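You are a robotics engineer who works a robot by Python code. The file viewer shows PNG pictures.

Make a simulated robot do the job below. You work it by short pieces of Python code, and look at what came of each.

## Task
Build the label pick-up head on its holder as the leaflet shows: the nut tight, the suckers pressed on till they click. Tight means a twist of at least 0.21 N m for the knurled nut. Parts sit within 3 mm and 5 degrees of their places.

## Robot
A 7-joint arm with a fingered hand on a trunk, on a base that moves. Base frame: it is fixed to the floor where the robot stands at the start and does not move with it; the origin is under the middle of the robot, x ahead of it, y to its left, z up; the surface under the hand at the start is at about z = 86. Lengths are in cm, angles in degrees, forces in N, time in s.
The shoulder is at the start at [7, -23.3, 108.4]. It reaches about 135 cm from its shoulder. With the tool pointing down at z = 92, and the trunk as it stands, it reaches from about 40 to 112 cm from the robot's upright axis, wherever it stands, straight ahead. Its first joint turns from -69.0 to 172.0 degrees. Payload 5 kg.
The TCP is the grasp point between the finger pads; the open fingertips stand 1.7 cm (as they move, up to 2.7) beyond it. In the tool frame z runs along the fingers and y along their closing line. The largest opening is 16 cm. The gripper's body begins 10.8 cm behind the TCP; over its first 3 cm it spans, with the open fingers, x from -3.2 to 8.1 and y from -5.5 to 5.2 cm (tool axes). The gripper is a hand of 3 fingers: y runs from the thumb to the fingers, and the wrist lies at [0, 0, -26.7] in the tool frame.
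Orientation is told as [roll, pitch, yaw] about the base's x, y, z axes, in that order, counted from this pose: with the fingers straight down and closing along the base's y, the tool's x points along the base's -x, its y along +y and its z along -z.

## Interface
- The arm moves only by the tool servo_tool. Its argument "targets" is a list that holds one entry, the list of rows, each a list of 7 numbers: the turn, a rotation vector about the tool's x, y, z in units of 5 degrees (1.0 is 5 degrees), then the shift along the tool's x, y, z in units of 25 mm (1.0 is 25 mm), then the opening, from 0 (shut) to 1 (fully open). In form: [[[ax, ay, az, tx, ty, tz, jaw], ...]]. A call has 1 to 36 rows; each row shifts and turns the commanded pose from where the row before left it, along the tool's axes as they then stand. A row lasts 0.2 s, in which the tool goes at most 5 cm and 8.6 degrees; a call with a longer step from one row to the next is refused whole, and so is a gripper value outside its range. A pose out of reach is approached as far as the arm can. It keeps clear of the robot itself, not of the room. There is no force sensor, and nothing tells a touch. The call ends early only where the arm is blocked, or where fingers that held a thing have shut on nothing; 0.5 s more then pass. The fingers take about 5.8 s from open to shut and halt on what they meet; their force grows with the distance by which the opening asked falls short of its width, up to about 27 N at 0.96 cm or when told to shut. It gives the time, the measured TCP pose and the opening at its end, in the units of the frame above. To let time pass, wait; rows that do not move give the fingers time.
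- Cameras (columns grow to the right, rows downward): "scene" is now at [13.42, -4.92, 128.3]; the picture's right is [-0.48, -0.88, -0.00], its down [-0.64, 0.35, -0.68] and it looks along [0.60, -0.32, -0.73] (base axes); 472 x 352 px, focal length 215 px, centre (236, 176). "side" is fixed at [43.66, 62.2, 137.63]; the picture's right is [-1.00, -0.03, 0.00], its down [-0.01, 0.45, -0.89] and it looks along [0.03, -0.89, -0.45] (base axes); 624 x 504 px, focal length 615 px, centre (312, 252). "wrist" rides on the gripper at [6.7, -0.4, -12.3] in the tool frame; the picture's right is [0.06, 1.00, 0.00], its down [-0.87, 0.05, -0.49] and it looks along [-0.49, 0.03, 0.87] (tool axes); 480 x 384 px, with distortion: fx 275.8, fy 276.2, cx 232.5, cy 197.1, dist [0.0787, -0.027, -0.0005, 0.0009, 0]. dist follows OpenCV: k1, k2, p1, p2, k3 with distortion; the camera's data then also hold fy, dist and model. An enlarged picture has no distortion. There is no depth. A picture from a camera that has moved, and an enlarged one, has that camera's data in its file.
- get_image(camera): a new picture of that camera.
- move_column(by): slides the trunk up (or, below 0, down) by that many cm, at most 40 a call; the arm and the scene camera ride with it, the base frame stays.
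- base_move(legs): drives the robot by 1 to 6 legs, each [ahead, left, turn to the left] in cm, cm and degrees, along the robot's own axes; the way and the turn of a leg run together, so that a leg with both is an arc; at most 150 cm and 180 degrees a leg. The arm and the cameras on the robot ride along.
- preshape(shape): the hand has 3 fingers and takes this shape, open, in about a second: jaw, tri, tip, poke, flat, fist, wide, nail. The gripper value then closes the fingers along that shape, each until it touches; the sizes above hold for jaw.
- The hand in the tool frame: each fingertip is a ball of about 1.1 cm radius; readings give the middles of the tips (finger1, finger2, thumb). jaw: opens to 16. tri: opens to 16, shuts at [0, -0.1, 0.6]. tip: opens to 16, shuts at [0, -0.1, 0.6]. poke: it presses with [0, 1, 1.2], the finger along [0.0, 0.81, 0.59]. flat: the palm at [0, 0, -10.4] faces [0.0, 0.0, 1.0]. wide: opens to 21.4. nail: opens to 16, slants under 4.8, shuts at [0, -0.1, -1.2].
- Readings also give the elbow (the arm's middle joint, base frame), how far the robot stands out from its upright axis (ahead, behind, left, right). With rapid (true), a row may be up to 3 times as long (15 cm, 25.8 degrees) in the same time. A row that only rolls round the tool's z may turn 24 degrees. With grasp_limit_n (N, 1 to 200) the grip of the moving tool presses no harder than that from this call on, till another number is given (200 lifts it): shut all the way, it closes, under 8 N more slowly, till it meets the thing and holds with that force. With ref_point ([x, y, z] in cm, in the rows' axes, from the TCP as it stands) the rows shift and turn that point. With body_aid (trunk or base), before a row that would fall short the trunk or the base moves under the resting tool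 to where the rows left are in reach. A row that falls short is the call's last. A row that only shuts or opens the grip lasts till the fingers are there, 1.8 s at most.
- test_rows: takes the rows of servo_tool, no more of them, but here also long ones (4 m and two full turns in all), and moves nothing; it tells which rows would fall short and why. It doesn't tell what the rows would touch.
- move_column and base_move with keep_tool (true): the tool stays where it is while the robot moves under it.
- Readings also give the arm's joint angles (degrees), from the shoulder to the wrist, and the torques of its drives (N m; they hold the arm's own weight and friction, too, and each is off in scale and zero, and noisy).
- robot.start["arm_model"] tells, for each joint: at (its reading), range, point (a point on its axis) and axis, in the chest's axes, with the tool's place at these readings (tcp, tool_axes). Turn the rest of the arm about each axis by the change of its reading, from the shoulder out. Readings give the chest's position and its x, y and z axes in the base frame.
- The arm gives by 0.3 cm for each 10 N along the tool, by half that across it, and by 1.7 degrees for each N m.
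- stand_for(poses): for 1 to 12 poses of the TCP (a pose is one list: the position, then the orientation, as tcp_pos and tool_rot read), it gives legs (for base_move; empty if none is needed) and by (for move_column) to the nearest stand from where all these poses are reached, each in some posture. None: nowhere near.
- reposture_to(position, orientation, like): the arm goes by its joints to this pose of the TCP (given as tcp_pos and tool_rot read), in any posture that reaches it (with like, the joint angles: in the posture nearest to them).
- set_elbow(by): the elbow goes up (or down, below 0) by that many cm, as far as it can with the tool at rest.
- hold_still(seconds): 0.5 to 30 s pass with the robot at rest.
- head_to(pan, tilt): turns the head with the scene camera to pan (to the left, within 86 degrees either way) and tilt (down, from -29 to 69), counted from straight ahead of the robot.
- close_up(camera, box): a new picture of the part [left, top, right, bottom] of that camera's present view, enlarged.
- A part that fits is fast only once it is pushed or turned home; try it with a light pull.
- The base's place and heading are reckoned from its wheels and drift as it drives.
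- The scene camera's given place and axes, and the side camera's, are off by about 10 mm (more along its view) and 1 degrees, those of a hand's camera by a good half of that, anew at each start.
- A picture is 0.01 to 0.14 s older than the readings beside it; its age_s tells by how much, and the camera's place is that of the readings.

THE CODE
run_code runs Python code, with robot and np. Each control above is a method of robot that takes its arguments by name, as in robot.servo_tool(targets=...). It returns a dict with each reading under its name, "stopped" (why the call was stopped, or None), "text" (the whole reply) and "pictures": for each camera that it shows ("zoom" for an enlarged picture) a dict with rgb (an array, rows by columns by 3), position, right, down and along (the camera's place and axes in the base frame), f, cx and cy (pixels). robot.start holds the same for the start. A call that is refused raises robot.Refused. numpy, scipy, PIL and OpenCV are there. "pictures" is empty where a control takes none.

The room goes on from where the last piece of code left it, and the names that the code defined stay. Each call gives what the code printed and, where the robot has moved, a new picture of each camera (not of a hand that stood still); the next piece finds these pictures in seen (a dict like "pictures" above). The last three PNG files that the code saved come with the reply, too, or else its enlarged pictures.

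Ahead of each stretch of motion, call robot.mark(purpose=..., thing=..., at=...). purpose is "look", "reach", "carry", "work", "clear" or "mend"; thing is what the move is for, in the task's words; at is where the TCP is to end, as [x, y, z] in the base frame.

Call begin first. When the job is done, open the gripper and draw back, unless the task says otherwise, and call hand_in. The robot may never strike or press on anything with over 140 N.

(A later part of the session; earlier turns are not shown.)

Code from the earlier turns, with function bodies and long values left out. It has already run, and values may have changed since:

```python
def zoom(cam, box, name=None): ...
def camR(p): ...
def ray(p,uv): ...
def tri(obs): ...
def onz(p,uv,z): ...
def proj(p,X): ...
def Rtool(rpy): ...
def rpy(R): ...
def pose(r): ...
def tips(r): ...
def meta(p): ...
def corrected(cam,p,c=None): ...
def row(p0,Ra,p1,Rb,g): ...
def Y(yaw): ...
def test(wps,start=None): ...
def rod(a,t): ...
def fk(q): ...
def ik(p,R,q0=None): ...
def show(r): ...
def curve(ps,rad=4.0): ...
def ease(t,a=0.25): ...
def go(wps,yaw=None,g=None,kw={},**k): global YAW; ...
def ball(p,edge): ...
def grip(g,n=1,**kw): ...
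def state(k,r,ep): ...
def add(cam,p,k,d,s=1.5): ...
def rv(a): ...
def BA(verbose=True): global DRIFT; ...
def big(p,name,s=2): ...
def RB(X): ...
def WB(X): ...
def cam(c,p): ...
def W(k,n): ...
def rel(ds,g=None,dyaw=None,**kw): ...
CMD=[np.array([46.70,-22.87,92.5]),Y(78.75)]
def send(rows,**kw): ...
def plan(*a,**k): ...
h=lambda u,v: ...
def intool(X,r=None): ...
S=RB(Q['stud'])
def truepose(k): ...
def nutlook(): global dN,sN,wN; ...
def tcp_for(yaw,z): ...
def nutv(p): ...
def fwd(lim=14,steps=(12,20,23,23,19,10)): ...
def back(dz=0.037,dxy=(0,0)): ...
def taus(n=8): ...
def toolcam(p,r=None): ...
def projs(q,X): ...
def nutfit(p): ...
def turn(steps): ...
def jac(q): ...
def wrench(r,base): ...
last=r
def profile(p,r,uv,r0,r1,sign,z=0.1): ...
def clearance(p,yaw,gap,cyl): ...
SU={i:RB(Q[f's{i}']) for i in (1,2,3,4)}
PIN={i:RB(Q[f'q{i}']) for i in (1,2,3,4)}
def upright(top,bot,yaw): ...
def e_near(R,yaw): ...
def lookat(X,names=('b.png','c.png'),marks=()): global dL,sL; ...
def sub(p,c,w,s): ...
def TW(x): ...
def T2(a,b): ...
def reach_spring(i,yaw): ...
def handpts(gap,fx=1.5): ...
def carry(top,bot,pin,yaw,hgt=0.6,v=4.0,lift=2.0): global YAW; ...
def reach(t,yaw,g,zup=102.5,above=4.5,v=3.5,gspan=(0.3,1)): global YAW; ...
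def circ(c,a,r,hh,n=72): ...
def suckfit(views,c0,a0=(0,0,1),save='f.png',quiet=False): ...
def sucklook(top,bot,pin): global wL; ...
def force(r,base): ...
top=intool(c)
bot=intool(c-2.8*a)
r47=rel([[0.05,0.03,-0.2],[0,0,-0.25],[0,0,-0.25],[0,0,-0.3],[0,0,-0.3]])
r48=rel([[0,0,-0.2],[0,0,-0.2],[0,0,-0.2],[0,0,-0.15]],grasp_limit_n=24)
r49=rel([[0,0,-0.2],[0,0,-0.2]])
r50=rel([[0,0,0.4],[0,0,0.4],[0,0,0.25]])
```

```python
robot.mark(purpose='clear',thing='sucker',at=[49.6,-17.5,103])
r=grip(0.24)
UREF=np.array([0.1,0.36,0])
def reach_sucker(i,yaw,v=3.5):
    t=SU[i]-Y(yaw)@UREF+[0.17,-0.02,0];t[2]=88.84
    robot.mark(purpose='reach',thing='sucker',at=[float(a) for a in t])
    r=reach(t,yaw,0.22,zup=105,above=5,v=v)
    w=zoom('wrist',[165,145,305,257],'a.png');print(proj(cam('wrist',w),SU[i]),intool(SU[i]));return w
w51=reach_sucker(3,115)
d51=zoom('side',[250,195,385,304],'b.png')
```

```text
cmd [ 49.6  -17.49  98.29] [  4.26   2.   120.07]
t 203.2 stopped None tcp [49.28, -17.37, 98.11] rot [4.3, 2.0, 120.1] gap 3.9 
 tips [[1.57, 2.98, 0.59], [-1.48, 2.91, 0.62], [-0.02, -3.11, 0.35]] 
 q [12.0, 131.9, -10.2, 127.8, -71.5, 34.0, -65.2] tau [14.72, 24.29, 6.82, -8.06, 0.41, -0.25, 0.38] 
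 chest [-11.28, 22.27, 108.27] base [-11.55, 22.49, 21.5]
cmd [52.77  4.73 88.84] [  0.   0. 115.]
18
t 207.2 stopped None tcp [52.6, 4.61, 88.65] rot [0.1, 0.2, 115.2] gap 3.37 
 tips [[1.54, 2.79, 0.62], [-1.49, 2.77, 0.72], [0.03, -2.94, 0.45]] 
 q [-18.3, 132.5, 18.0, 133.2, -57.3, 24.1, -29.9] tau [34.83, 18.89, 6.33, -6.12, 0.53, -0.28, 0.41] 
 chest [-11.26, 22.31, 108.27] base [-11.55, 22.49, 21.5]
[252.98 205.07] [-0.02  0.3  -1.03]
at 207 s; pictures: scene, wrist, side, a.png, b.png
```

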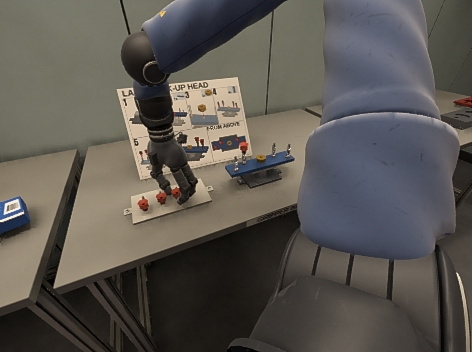

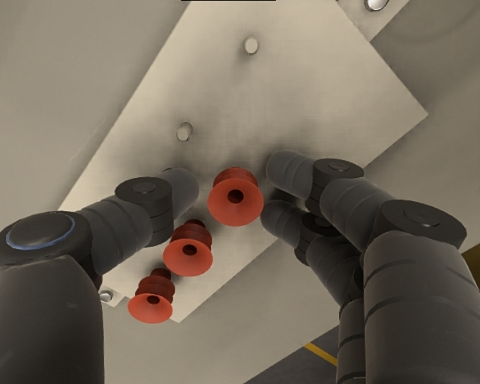

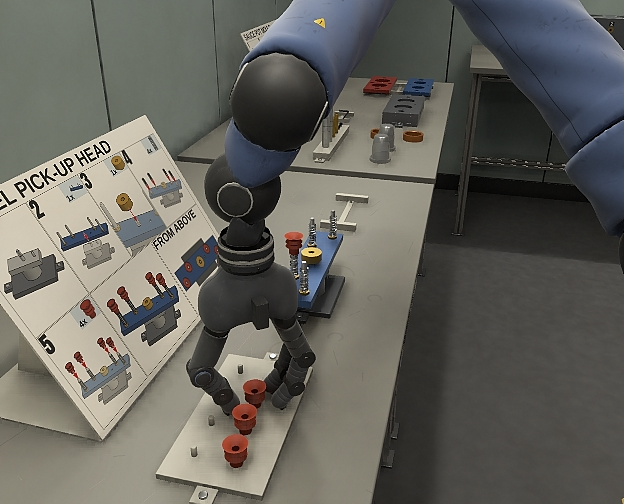

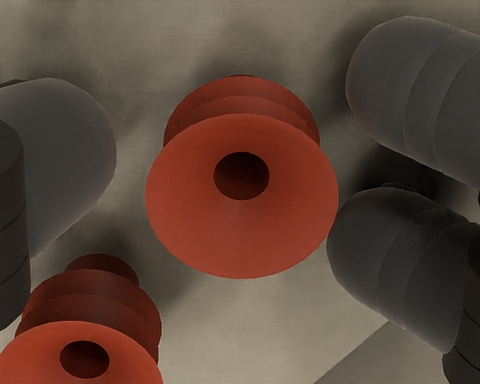

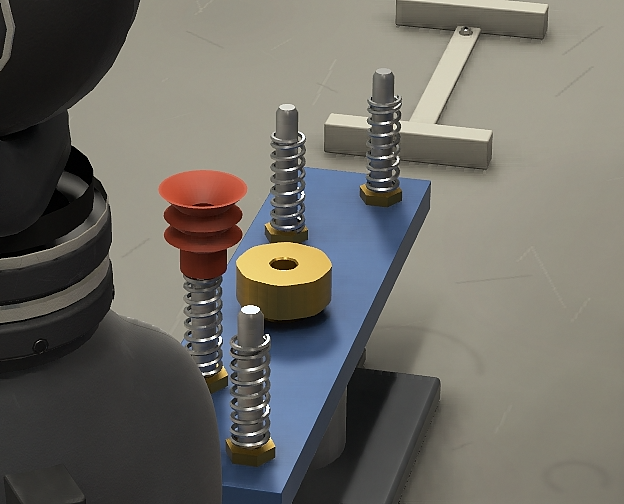

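```python
def grab(i):
    global wL
    r=grip(0.03,grasp_limit_n=16)
    wL=zoom('wrist',[165,145,305,257])
    lookat(SU[i]+[0,0,-1],names=('b.png','c.png'))
    c,a=suckfit([('side',dL),('scene',sL),('wrist',wL)],TW([0.15,0.45,-1.0]))
    top=intool(c);bot=intool(c-2.8*a);print(top,bot);return top,bot
top,bot=grab(3)
```

```text
cmd [52.77  4.73 88.84] [  0.   0. 115.]
t 208.2 stopped None tcp [52.6, 4.59, 88.64] rot [0.1, 0.2, 115.2] gap 1.32 
 tips [[1.54, 1.81, 0.62], [-1.55, 1.58, 0.65], [0.04, -1.66, 0.49]] 
 q [-18.3, 132.5, 18.0, 133.2, -57.3, 24.1, -29.9] tau [33.98, 19.0, 6.05, -6.52, 0.63, -0.28, 0.36] 
 chest [-11.26, 22.3, 108.26] base [-11.55, 22.49, 21.5]
rim [52.09  4.46 89.8 ] tilt deg [-2.24 -1.27] offs [ 0.    0.   -0.   -0.01 -0.15 -0.1 ] bottom [52.2   4.52 86.95] rim in tool [-0.09  0.52 -1.16]
[-0.09  0.52 -1.16] [-0.11  0.39  1.64]
at 208 s; pictures: scene, wrist, side, b.png, c.png, f.png
```

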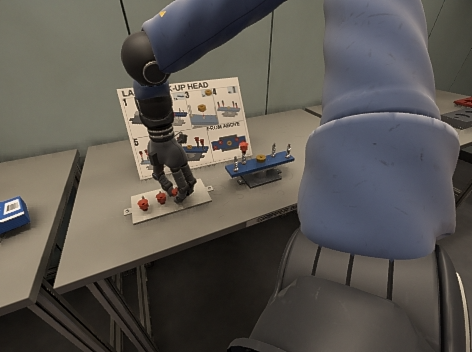

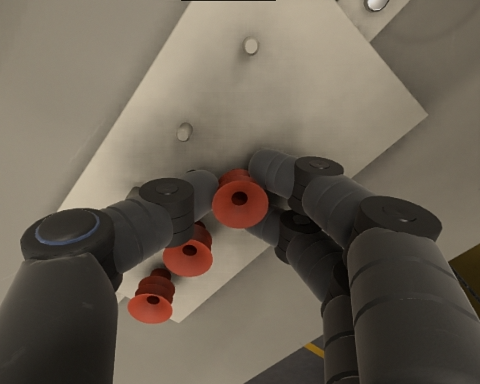

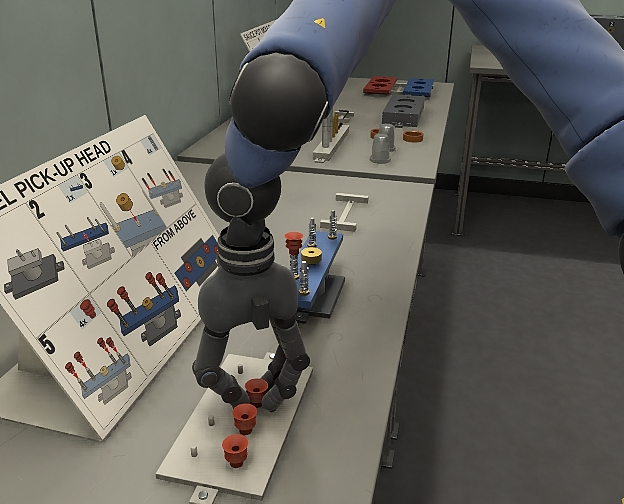

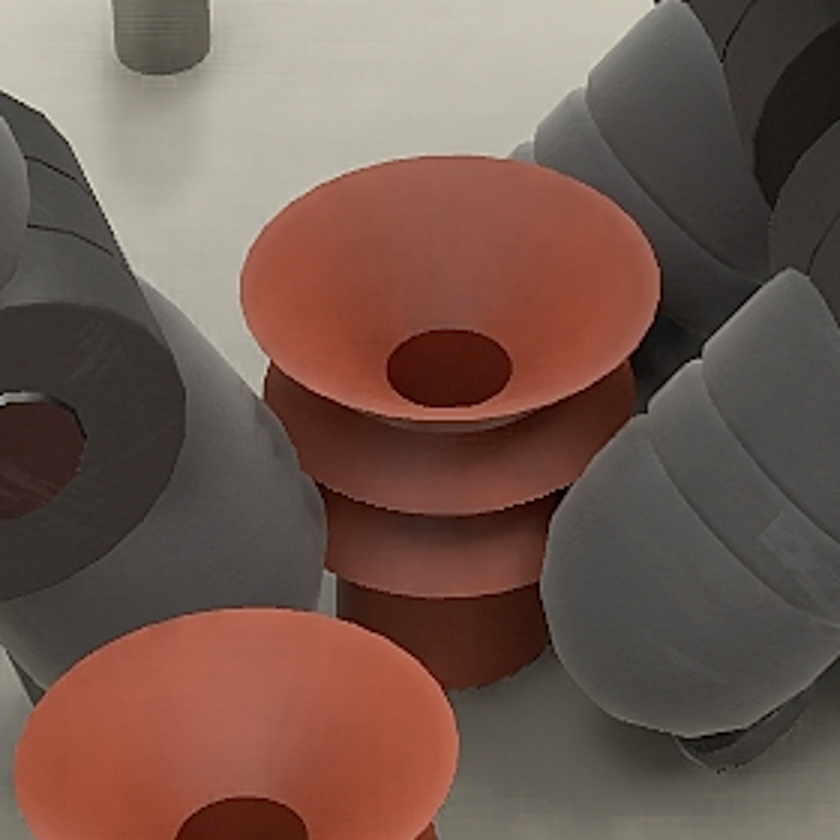

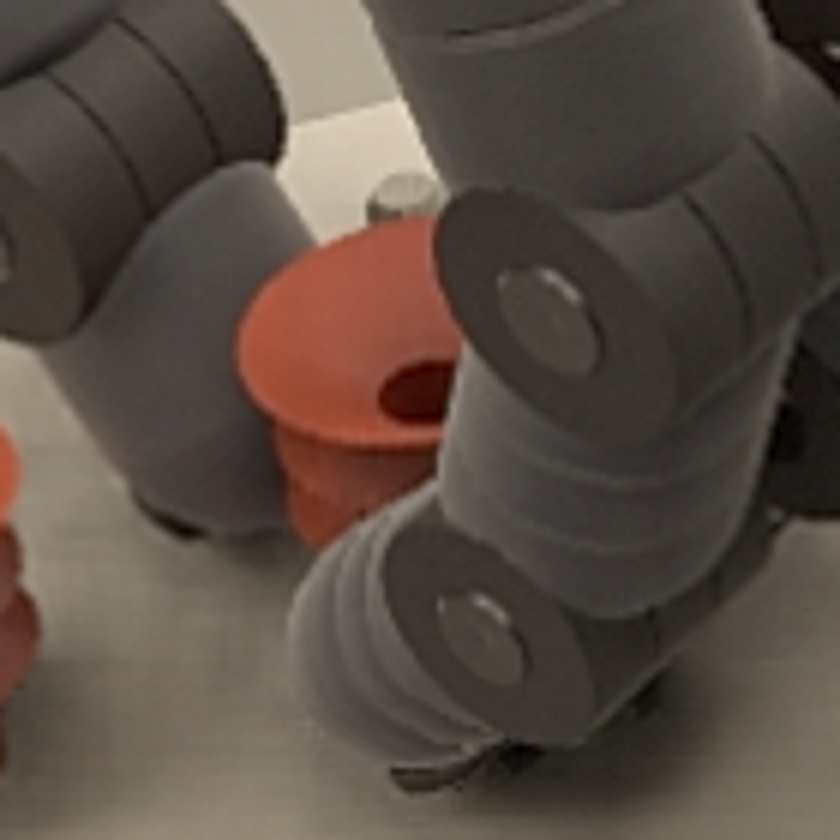

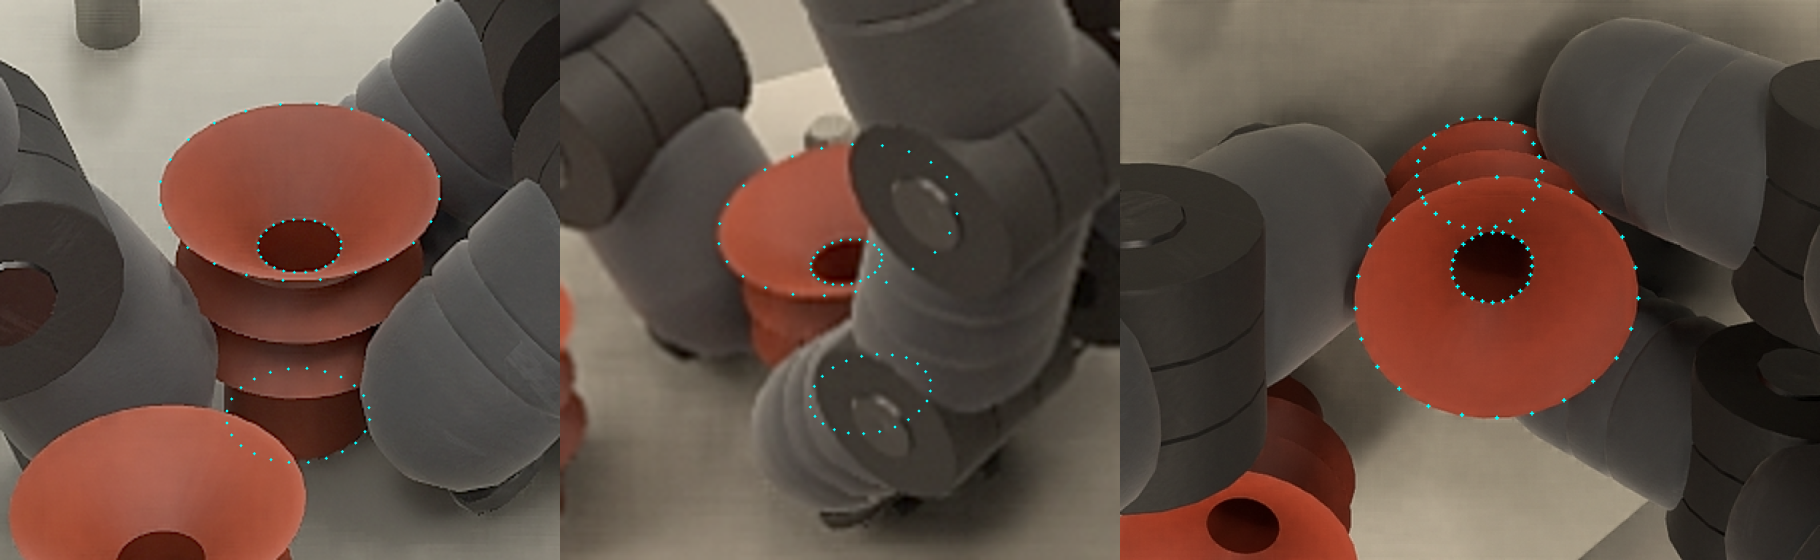

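```python
top=np.array([0.12,0.49,-1.04]);bot=top+[-0.02,-0.15,2.8]
BIAS=np.array([0.2,0,0])
robot.mark(purpose='carry',thing='sucker',at=[47.8,-13.1,98.1])
r52=carry(top,bot,4,115,hgt=0.5)
c,a=sucklook(top,bot,4);print(PIN[4])
```

```text
cmd [ 47.81 -13.11  99.58] [  3.07   0.41 115.01]
15
t 211.5 stopped None tcp [47.56, -13.09, 99.39] rot [3.1, 0.3, 115.3] gap 1.26 
 tips [[1.54, 1.81, 0.62], [-1.49, 1.51, 0.52], [-0.03, -1.69, 0.4]] 
 q [12.8, 130.8, -5.4, 130.8, -71.6, 36.8, -54.9] tau [14.05, 24.64, 6.58, -7.92, 0.5, -0.25, 0.45] 
 chest [-11.24, 22.21, 108.37] base [-11.55, 22.49, 21.5]
pred [ 47.26 -13.4   97.34] side [414. 546.] scene [425. 537.]
rim [ 47.12 -13.44 100.51] tilt deg [-1.06 -0.01] offs [ 0.    0.    0.   -0.02 -0.05 -0.05] bottom [ 47.17 -13.43  97.66] rim in tool [ 0.13  0.6  -1.09]
[ 47.26 -13.4   97.34]
at 212 s; pictures: scene, wrist, side, b.png, c.png, f.png
```

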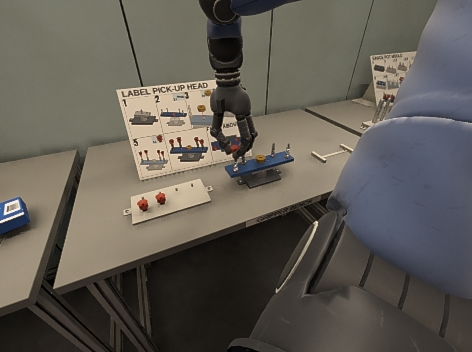

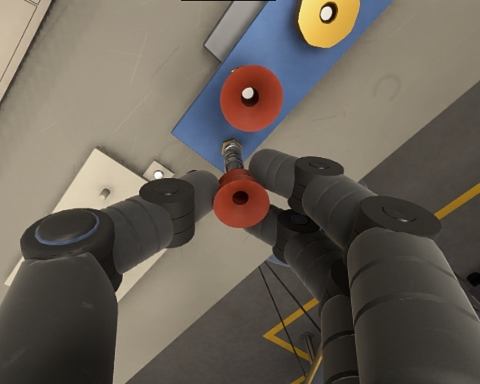

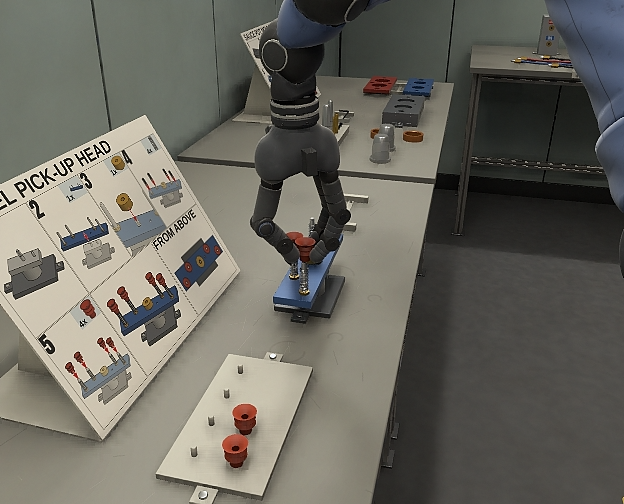

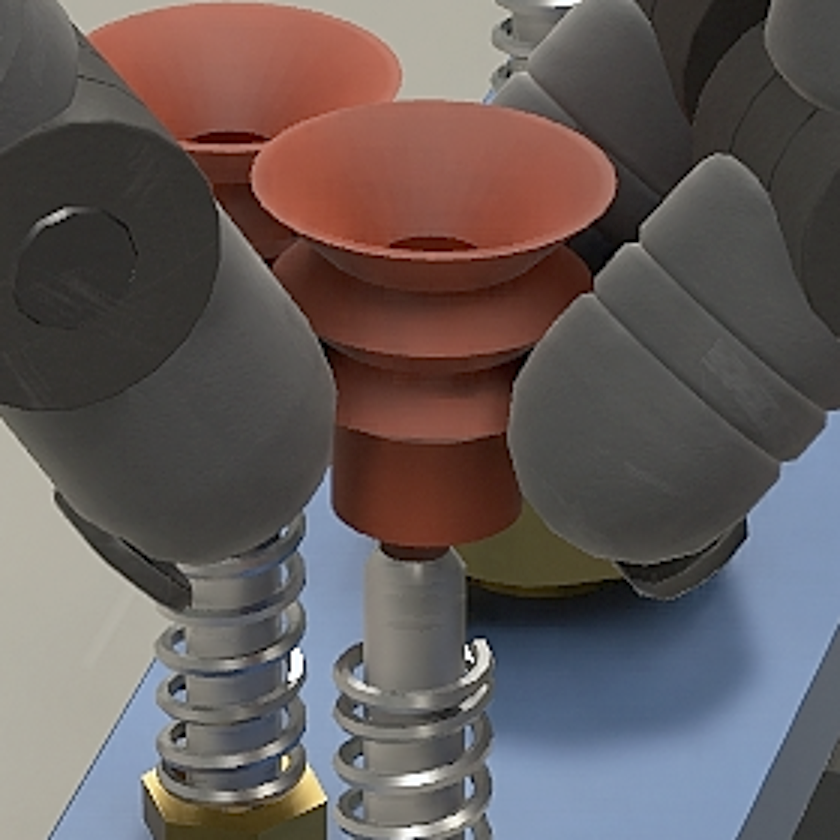

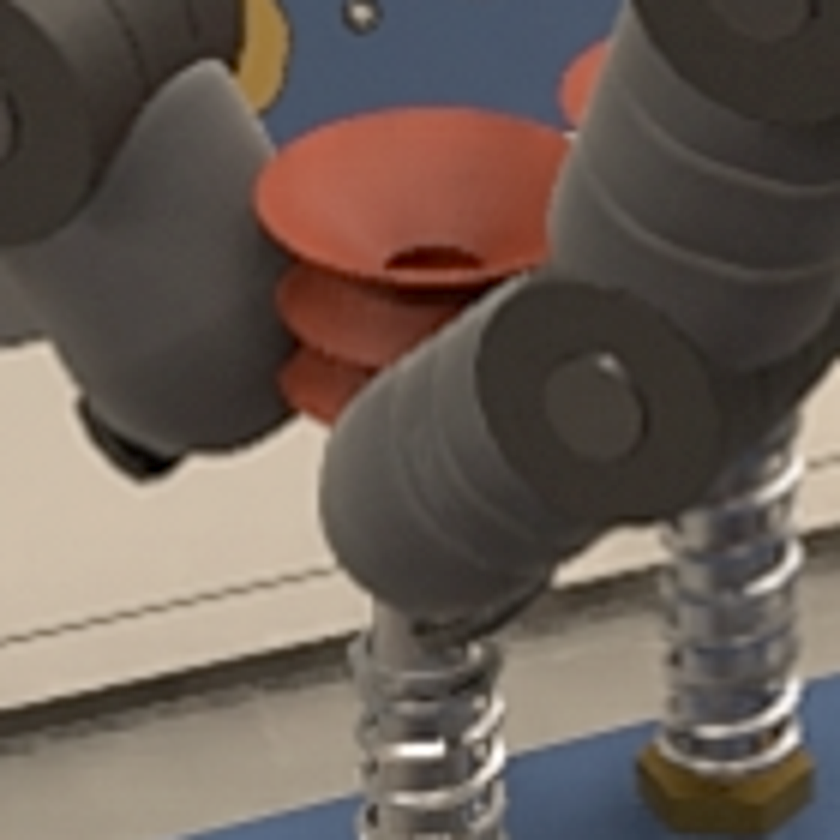

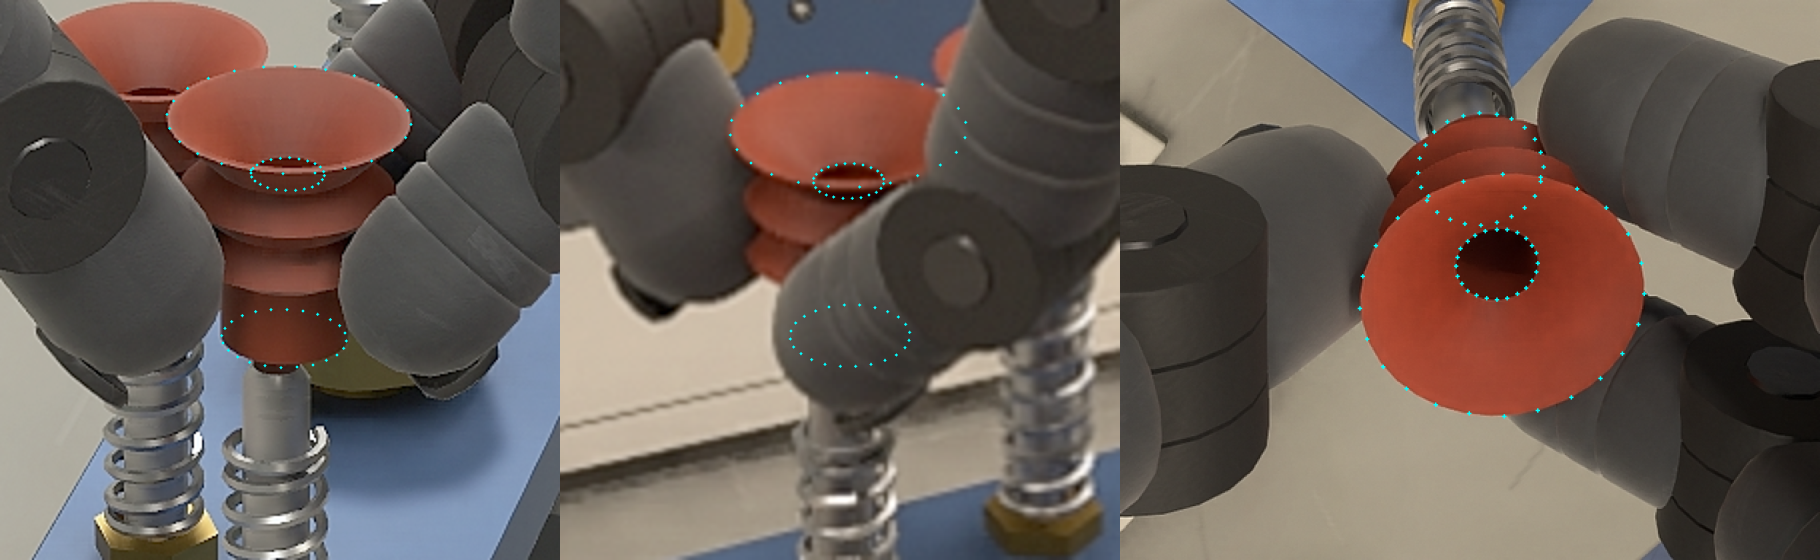

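```python
def seat(pin,c,a,pinxy):
    global top,bot
    top=intool(c);bot=intool(c-2.8*a);r0=last
    d=(np.array(pinxy)-(c-2.6*a)[:2])*0.9;H=c[2]-99.26;h1=H-0.35
    robot.mark(purpose='work',thing='sucker',at=[float(CMD[0][0]),float(CMD[0][1]),float(CMD[0][2]-H)])
    r1=rel([[d[0],d[1],-0.05],[0,0,-0.15]]+[[0,0,-(h1-0.2)/3]]*3);F=force(r1,r0);print('F',F)
    c1,a1=sucklook(top,bot,pin)
    if F[2]<-5 or c1[2]>99.8 or a1[2]<0.998: print('NOT FREE');return False
    h2=c1[2]-99.26+0.75
    r2=rel([[0,0,-h2/4]]*4,grasp_limit_n=24);print('F',force(r2,r1))
    c2,a2=sucklook(top,bot,pin)
    if c2[2]>99.33: print('NOT HOME');return False
    r3=rel([[0,0,0.4],[0,0,0.4],[0,0,0.2]]);print('F',force(r3,r1))
    c3,a3=sucklook(top,bot,pin);return c3[2]<99.33
print(seat(4,c,a,(47.27,-13.38)))
```

```text
cmd [ 47.9  -13.06  98.67] [  3.07   0.41 115.01]
t 212.7 stopped None tcp [47.69, -13.09, 98.68] rot [3.1, 0.4, 115.2] gap 1.27 
 tips [[1.54, 1.81, 0.62], [-1.49, 1.51, 0.52], [-0.03, -1.69, 0.4]] 
 q [12.2, 130.4, -5.4, 131.0, -71.4, 36.1, -54.5] tau [15.12, 23.39, 5.53, -7.98, 0.69, -0.34, 0.42] 
 chest [-11.25, 22.22, 108.38] base [-11.55, 22.49, 21.5]
F [ 0.57  0.27 -1.34]
pred [ 47.26 -13.4   97.34] side [426. 477.] scene [421. 478.]
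rim [ 47.32 -13.37  99.9 ] tilt deg [-0.72  0.07] offs [ 0.    0.   -0.   -0.02 -0.02  0.04] bottom [ 47.35 -13.37  97.05] rim in tool [ 0.1   0.52 -1.19]
NOT FREE
False
at 213 s; pictures: scene, wrist, side, b.png, c.png, f.png
```

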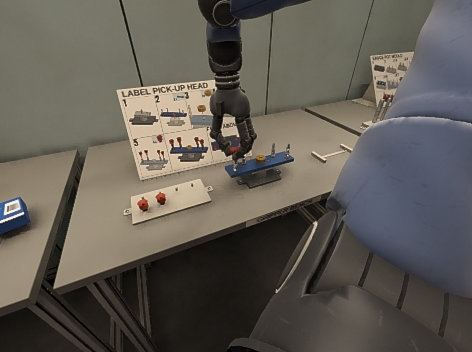

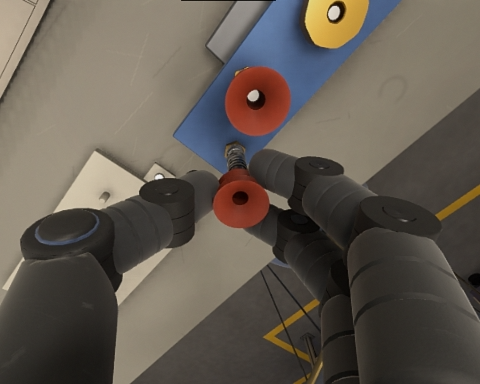

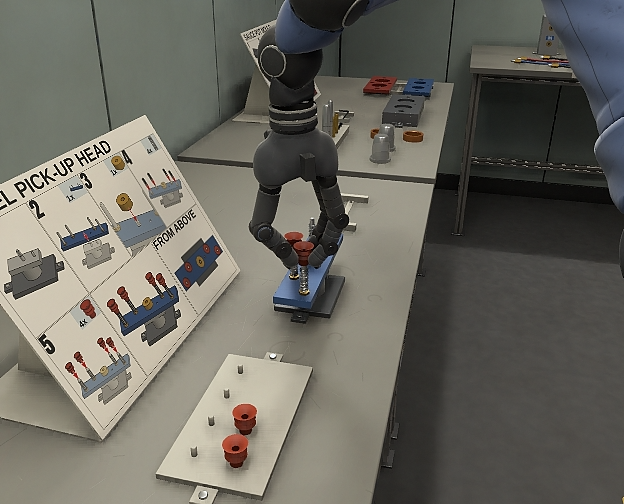

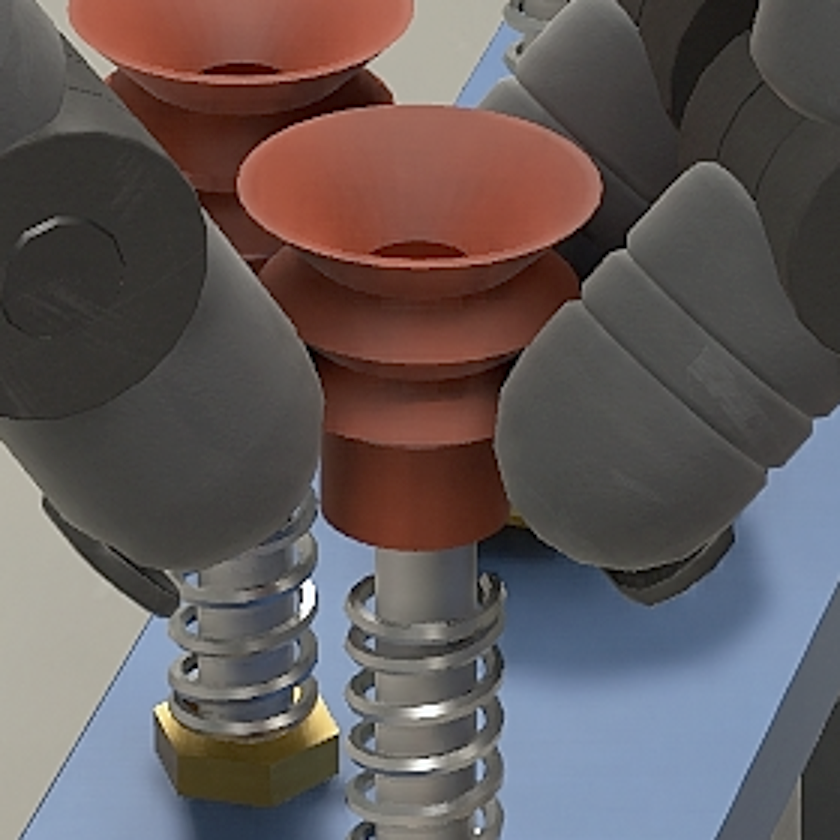

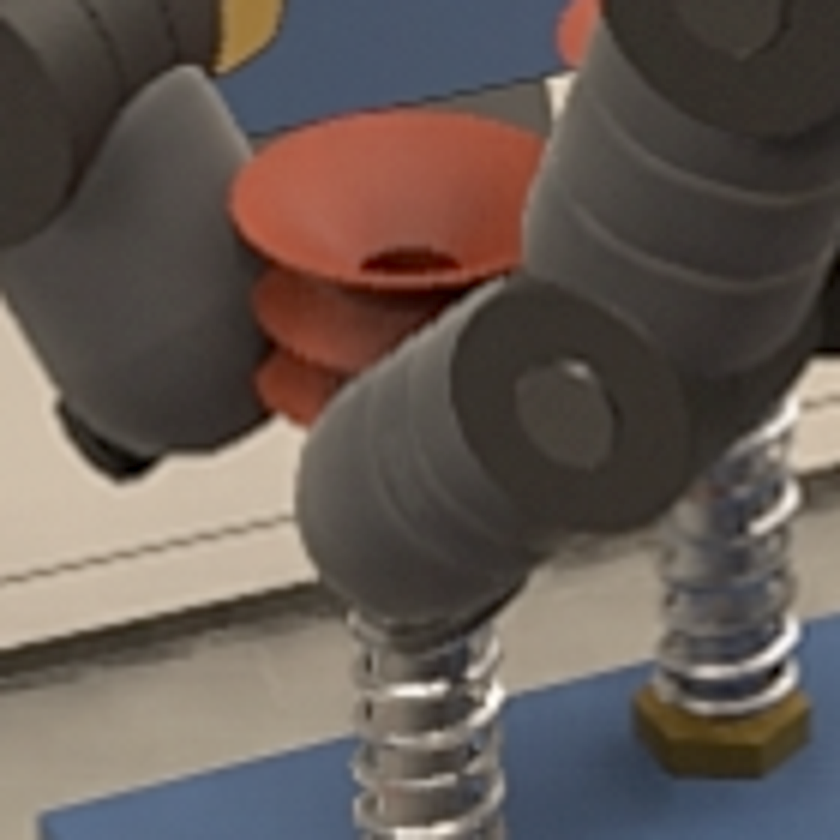

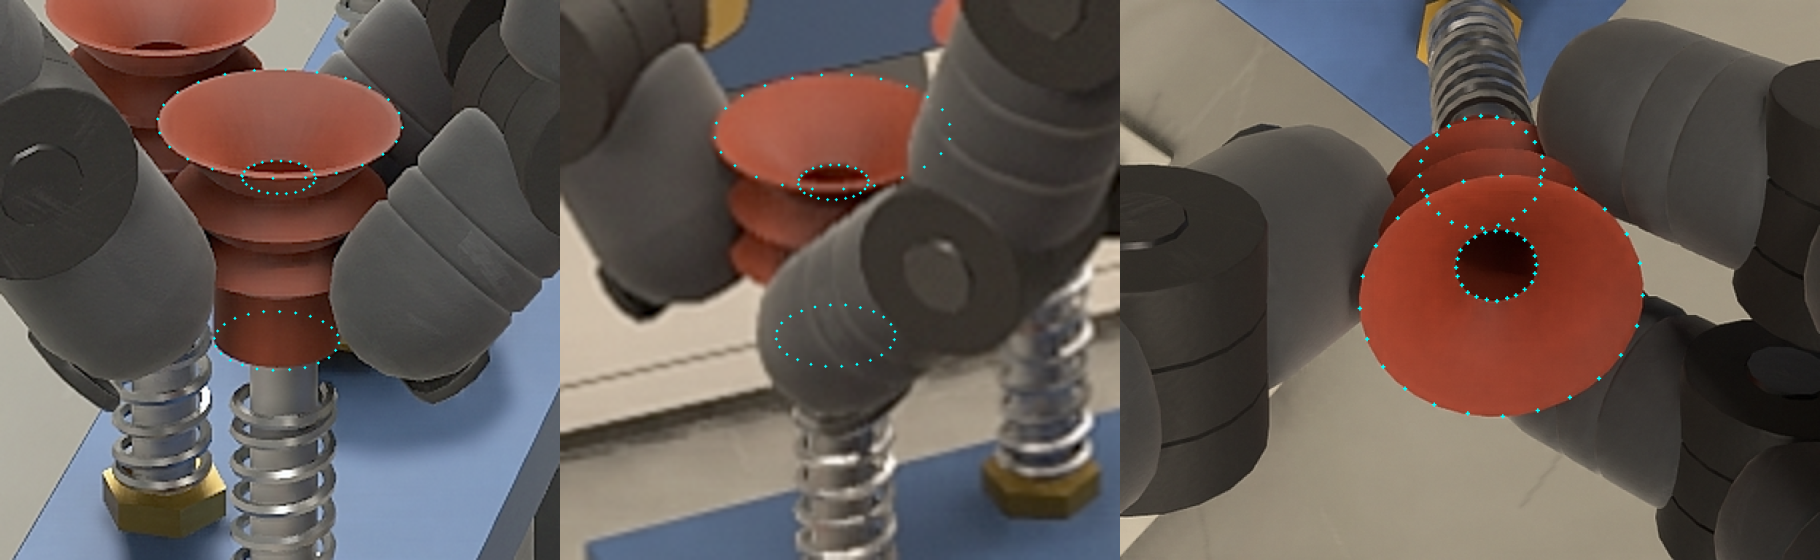

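```python
def press(pin,zrim,dxy=(0,0)):
    r1=last;h2=zrim-99.26+0.7
    r2=rel([[dxy[0],dxy[1],-h2/5]]+[[0,0,-h2/5]]*4,grasp_limit_n=24);F=force(r2,r1);print('F',F)
    c2,a2=sucklook(top,bot,pin)
    if c2[2]>99.34: print('NOT HOME');return False
    up=float(np.clip(-F[2]*0.045,0.5,0.85))+0.25
    r3=rel([[0,0,up*0.4],[0,0,up*0.4],[0,0,up*0.2]]);print('F',force(r3,r1))
    c3,a3=sucklook(top,bot,pin);return c3[2]<99.34
print(press(4,99.9,(-0.06,0)))
```

```text
cmd [ 47.84 -13.06  97.33] [  3.07   0.41 115.01]
t 213.9 stopped None tcp [47.69, -13.01, 98.01] rot [3.1, 0.5, 115.2] gap 1.38 
 tips [[1.52, 1.88, 0.6], [-1.49, 1.51, 0.52], [0.06, -1.64, 0.43]] 
 q [11.8, 129.9, -5.6, 131.3, -71.1, 35.0, -54.1] tau [4.97, 19.83, 2.74, -3.31, 1.65, 0.02, 0.38] 
 chest [-11.39, 22.29, 108.28] base [-11.55, 22.49, 21.5]
F [ -0.29   2.84 -16.33]
pred [ 47.26 -13.4   97.34] side [426. 396.] scene [428. 404.]
rim [ 47.29 -13.36  99.26] tilt deg [-0.02 -0.05] offs [ 0.    0.   -0.01 -0.02  0.04 -0.07] bottom [ 47.29 -13.35  96.41] rim in tool [ 0.15  0.58 -1.22]
cmd [ 47.84 -13.07  98.32] [  3.07   0.41 115.01]
t 215.0 stopped None tcp [47.67, -12.96, 98.15] rot [3.1, 0.4, 115.2] gap 1.37 
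 tips [[1.5, 1.9, 0.61], [-1.49, 1.51, 0.52], [-0.06, -1.66, 0.38]] 
 q [12.2, 130.0, -5.6, 131.4, -71.2, 35.3, -54.1] tau [16.52, 25.27, 6.93, -9.0, 0.33, 0.17, 0.37] 
 chest [-11.27, 22.13, 108.27] base [-11.55, 22.49, 21.5]
F [-1.92  0.07  6.26]
pred [ 47.26 -13.4   97.34] side [423. 408.] scene [430. 414.]
rim [ 47.28 -13.37  99.26] tilt deg [-0.22  0.01] offs [ 0.    0.   -0.01 -0.01  0.11 -0.01] bottom [ 47.3  -13.37  96.41] rim in tool [ 0.21  0.58 -1.07]
True
at 215 s; pictures: scene, wrist, side, b.png, c.png, f.png
```

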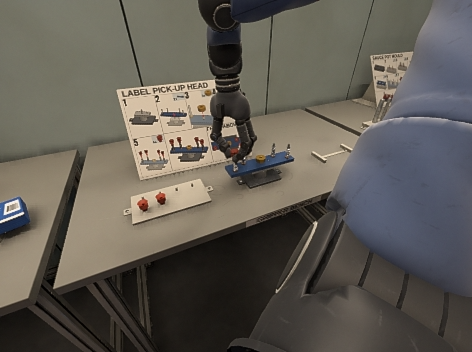

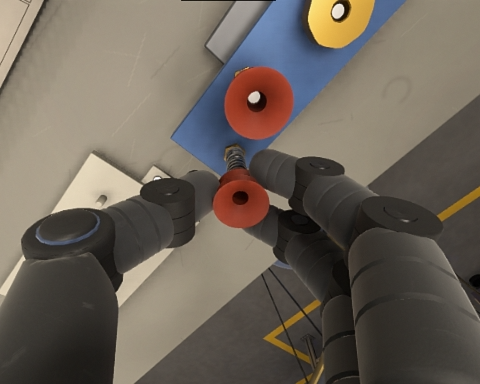

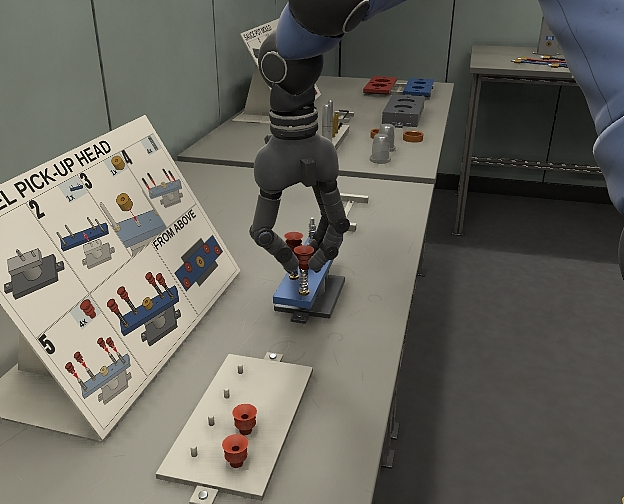

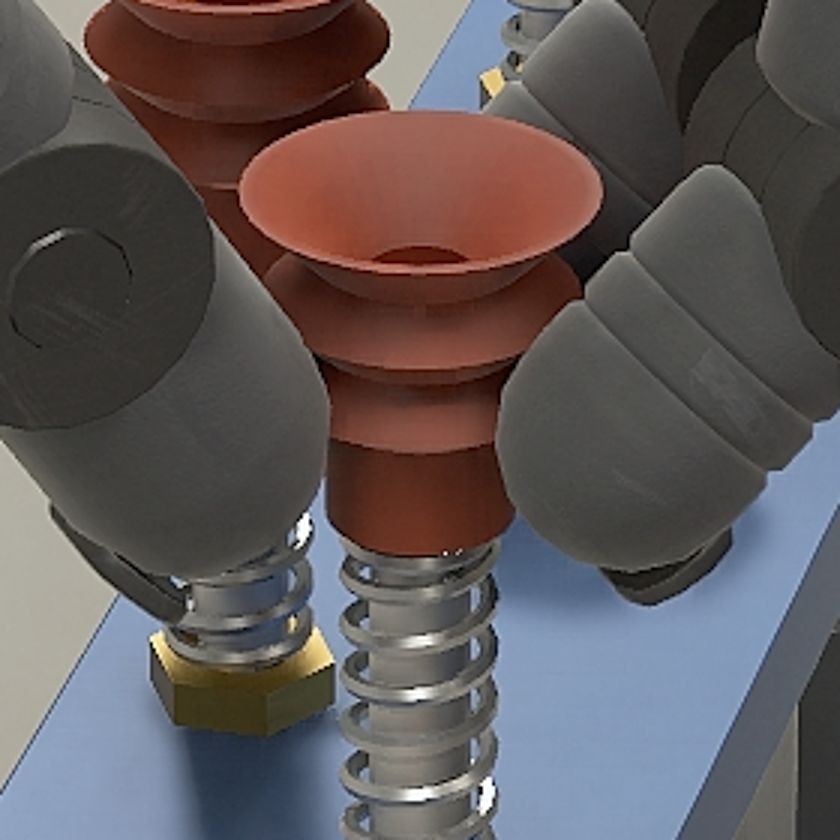

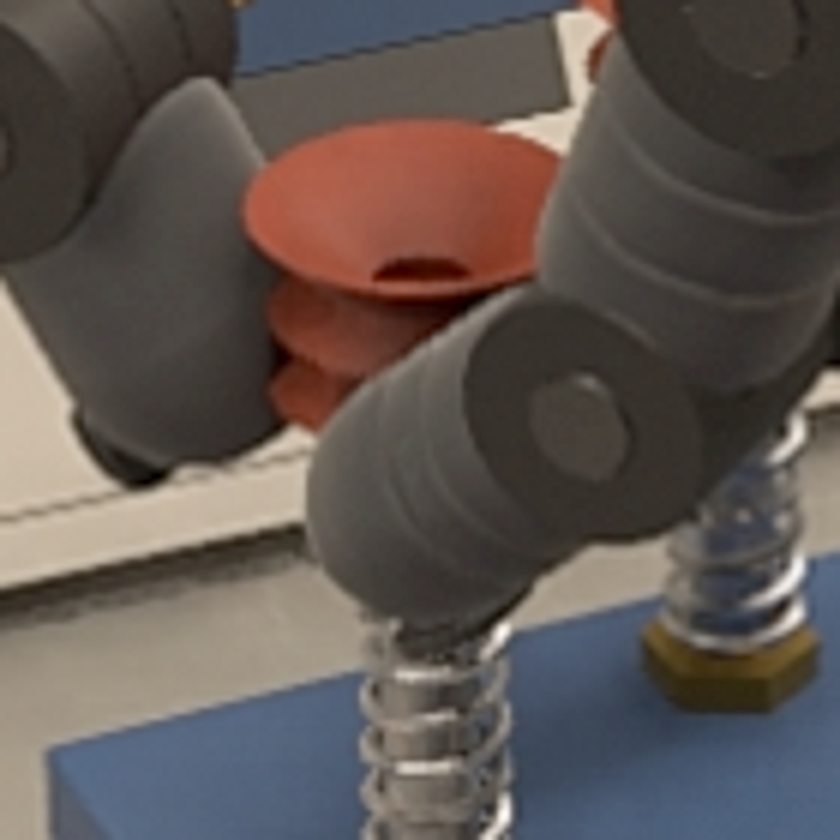

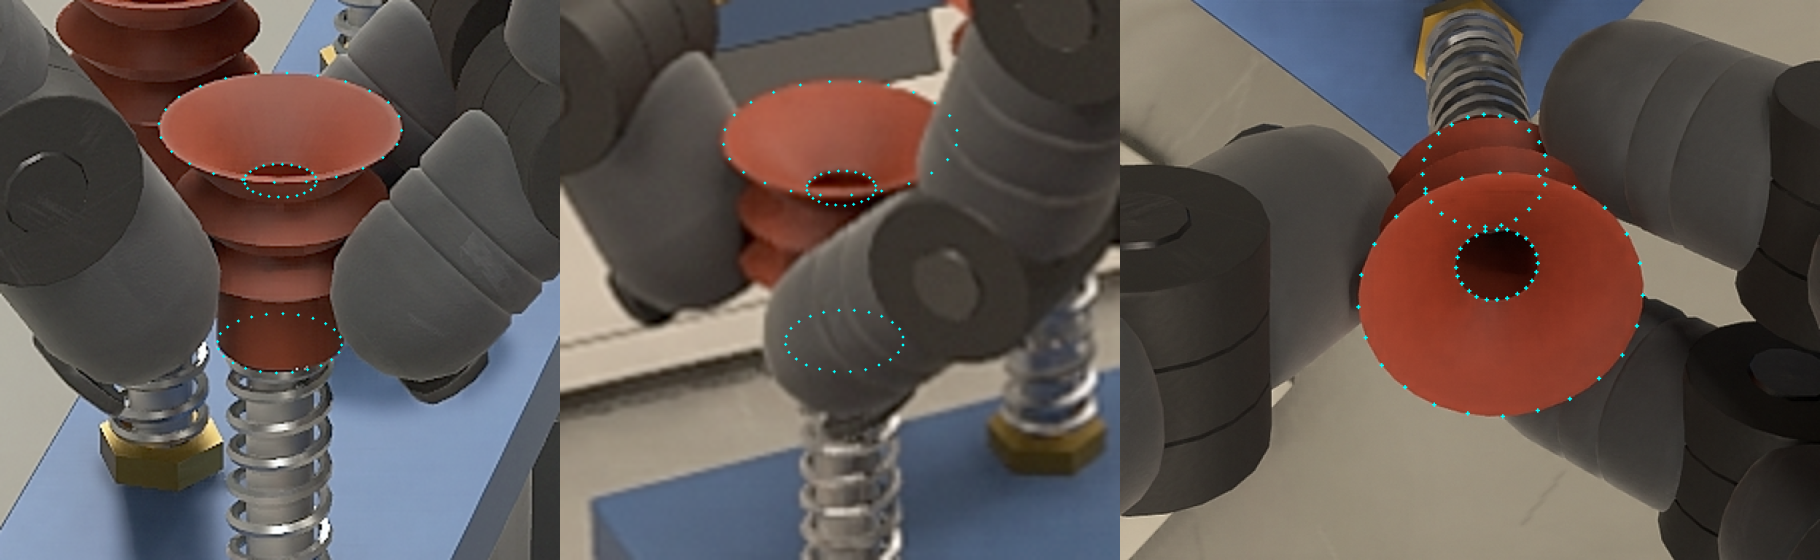

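```python
robot.mark(purpose='clear',thing='sucker',at=[47.8,-13.1,103])
r=grip(0.24)
w53=reach_sucker(2,120)
```

```text
cmd [ 47.84 -13.07  98.32] [  3.07   0.41 115.01]
t 216.2 stopped None tcp [47.63, -13.04, 98.27] rot [3.1, 0.4, 115.2] gap 3.85 
 tips [[1.51, 3.01, 0.76], [-1.47, 2.94, 0.6], [0.04, -3.13, 0.47]] 
 q [12.2, 130.0, -5.6, 131.4, -71.2, 35.5, -54.2] tau [14.32, 23.99, 6.37, -7.75, 0.43, -0.3, 0.39] 
 chest [-11.31, 22.15, 108.29] base [-11.56, 22.49, 21.5]
cmd [53.32  9.23 88.84] [  0.   0. 120.]
19
t 220.3 stopped None tcp [53.0, 9.31, 88.73] rot [0.1, -0.1, 120.2] gap 3.47 
 tips [[1.47, 2.76, 0.61], [-1.5, 2.8, 0.55], [-0.01, -3.02, 0.57]] 
 q [-24.1, 133.8, 25.7, 132.1, -58.0, 24.3, -30.5] tau [38.54, 16.79, 6.57, -6.26, 0.72, -0.3, 0.41] 
 chest [-11.05, 22.24, 108.22] base [-11.55, 22.49, 21.5]
[238.97 201.07] [ 0.22  0.26 -0.95]
at 220 s; pictures: scene, wrist, side, a.png
```

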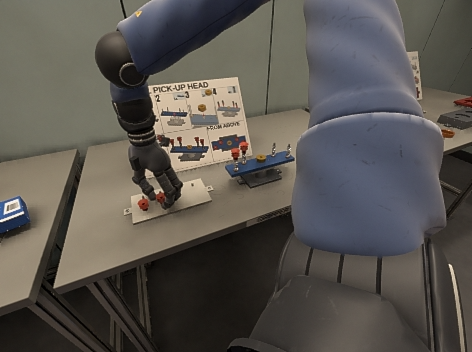

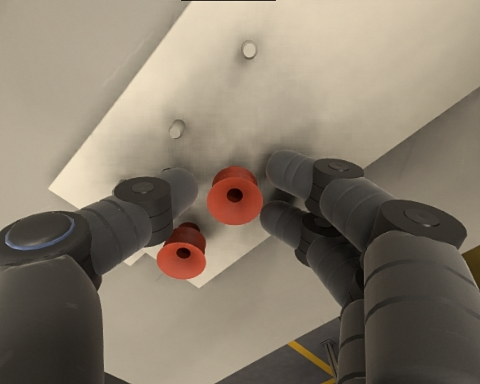

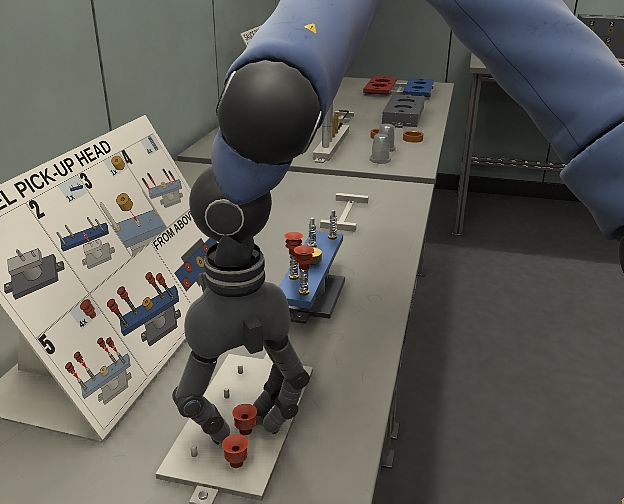

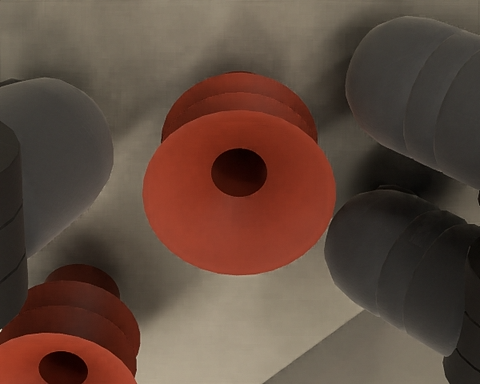

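```python
top,bot=grab(2)
for i in (1,2):
    cyl=[(PIN[j],1.4,99.3) for j in (3,4)]+[(S,1.65,94.05)]+([(PIN[2],1.4,99.3)] if i==1 else [(PIN[1],.4,97.35),(PIN[1],.65,96.3)])
    print('pin',i,[(y,clearance(np.r_[PIN[i][:2],97.9]-Y(y)@[0.1,0.5,0],y,3.9,cyl),clearance(np.r_[PIN[i][:2],97.9]-Y(y)@[0.1,0.5,0],y,1.3,cyl)) for y in range(50,121,10)])
```

```text
cmd [53.32  9.23 88.84] [  0.   0. 120.]
t 221.6 stopped None tcp [53.02, 9.33, 88.76] rot [0.1, -0.2, 120.2] gap 1.71 
 tips [[1.47, 1.86, 0.6], [-1.46, 1.63, 0.48], [0.05, -1.78, 0.4]] 
 q [-24.1, 133.8, 25.7, 132.1, -57.9, 24.3, -30.5] tau [38.4, 16.87, 6.73, -5.96, 0.6, -0.18, 0.34] 
 chest [-11.05, 22.25, 108.22] base [-11.55, 22.49, 21.5]
rim [52.58  8.95 89.85] tilt deg [-2.61 -2.03] offs [ 0.    0.   -0.01 -0.01  0.01 -0.09] bottom [52.71  9.05 87.  ] rim in tool [ 0.1   0.57 -1.09]
[ 0.1   0.57 -1.09] [0.09 0.41 1.71]
pin 1 [(50, 1.9, 1.1), (60, 2.4, 1.4), (70, 2.0, 1.7), (80, 1.4, 1.3), (90, 0.8, 0.6), (100, 0.1, -0.1), (110, -0.6, -0.7), (120, -1.1, -1.1)]
pin 2 [(50, 2.2, 1.9), (60, 2.0, 1.7), (70, 1.5, 1.5), (80, 1.1, 1.3), (90, 0.6, 1.0), (100, 0.2, 0.8), (110, -0.1, 0.7), (120, -0.0, 0.7)]
at 222 s; pictures: scene, wrist, side, b.png, c.png, f.png
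```

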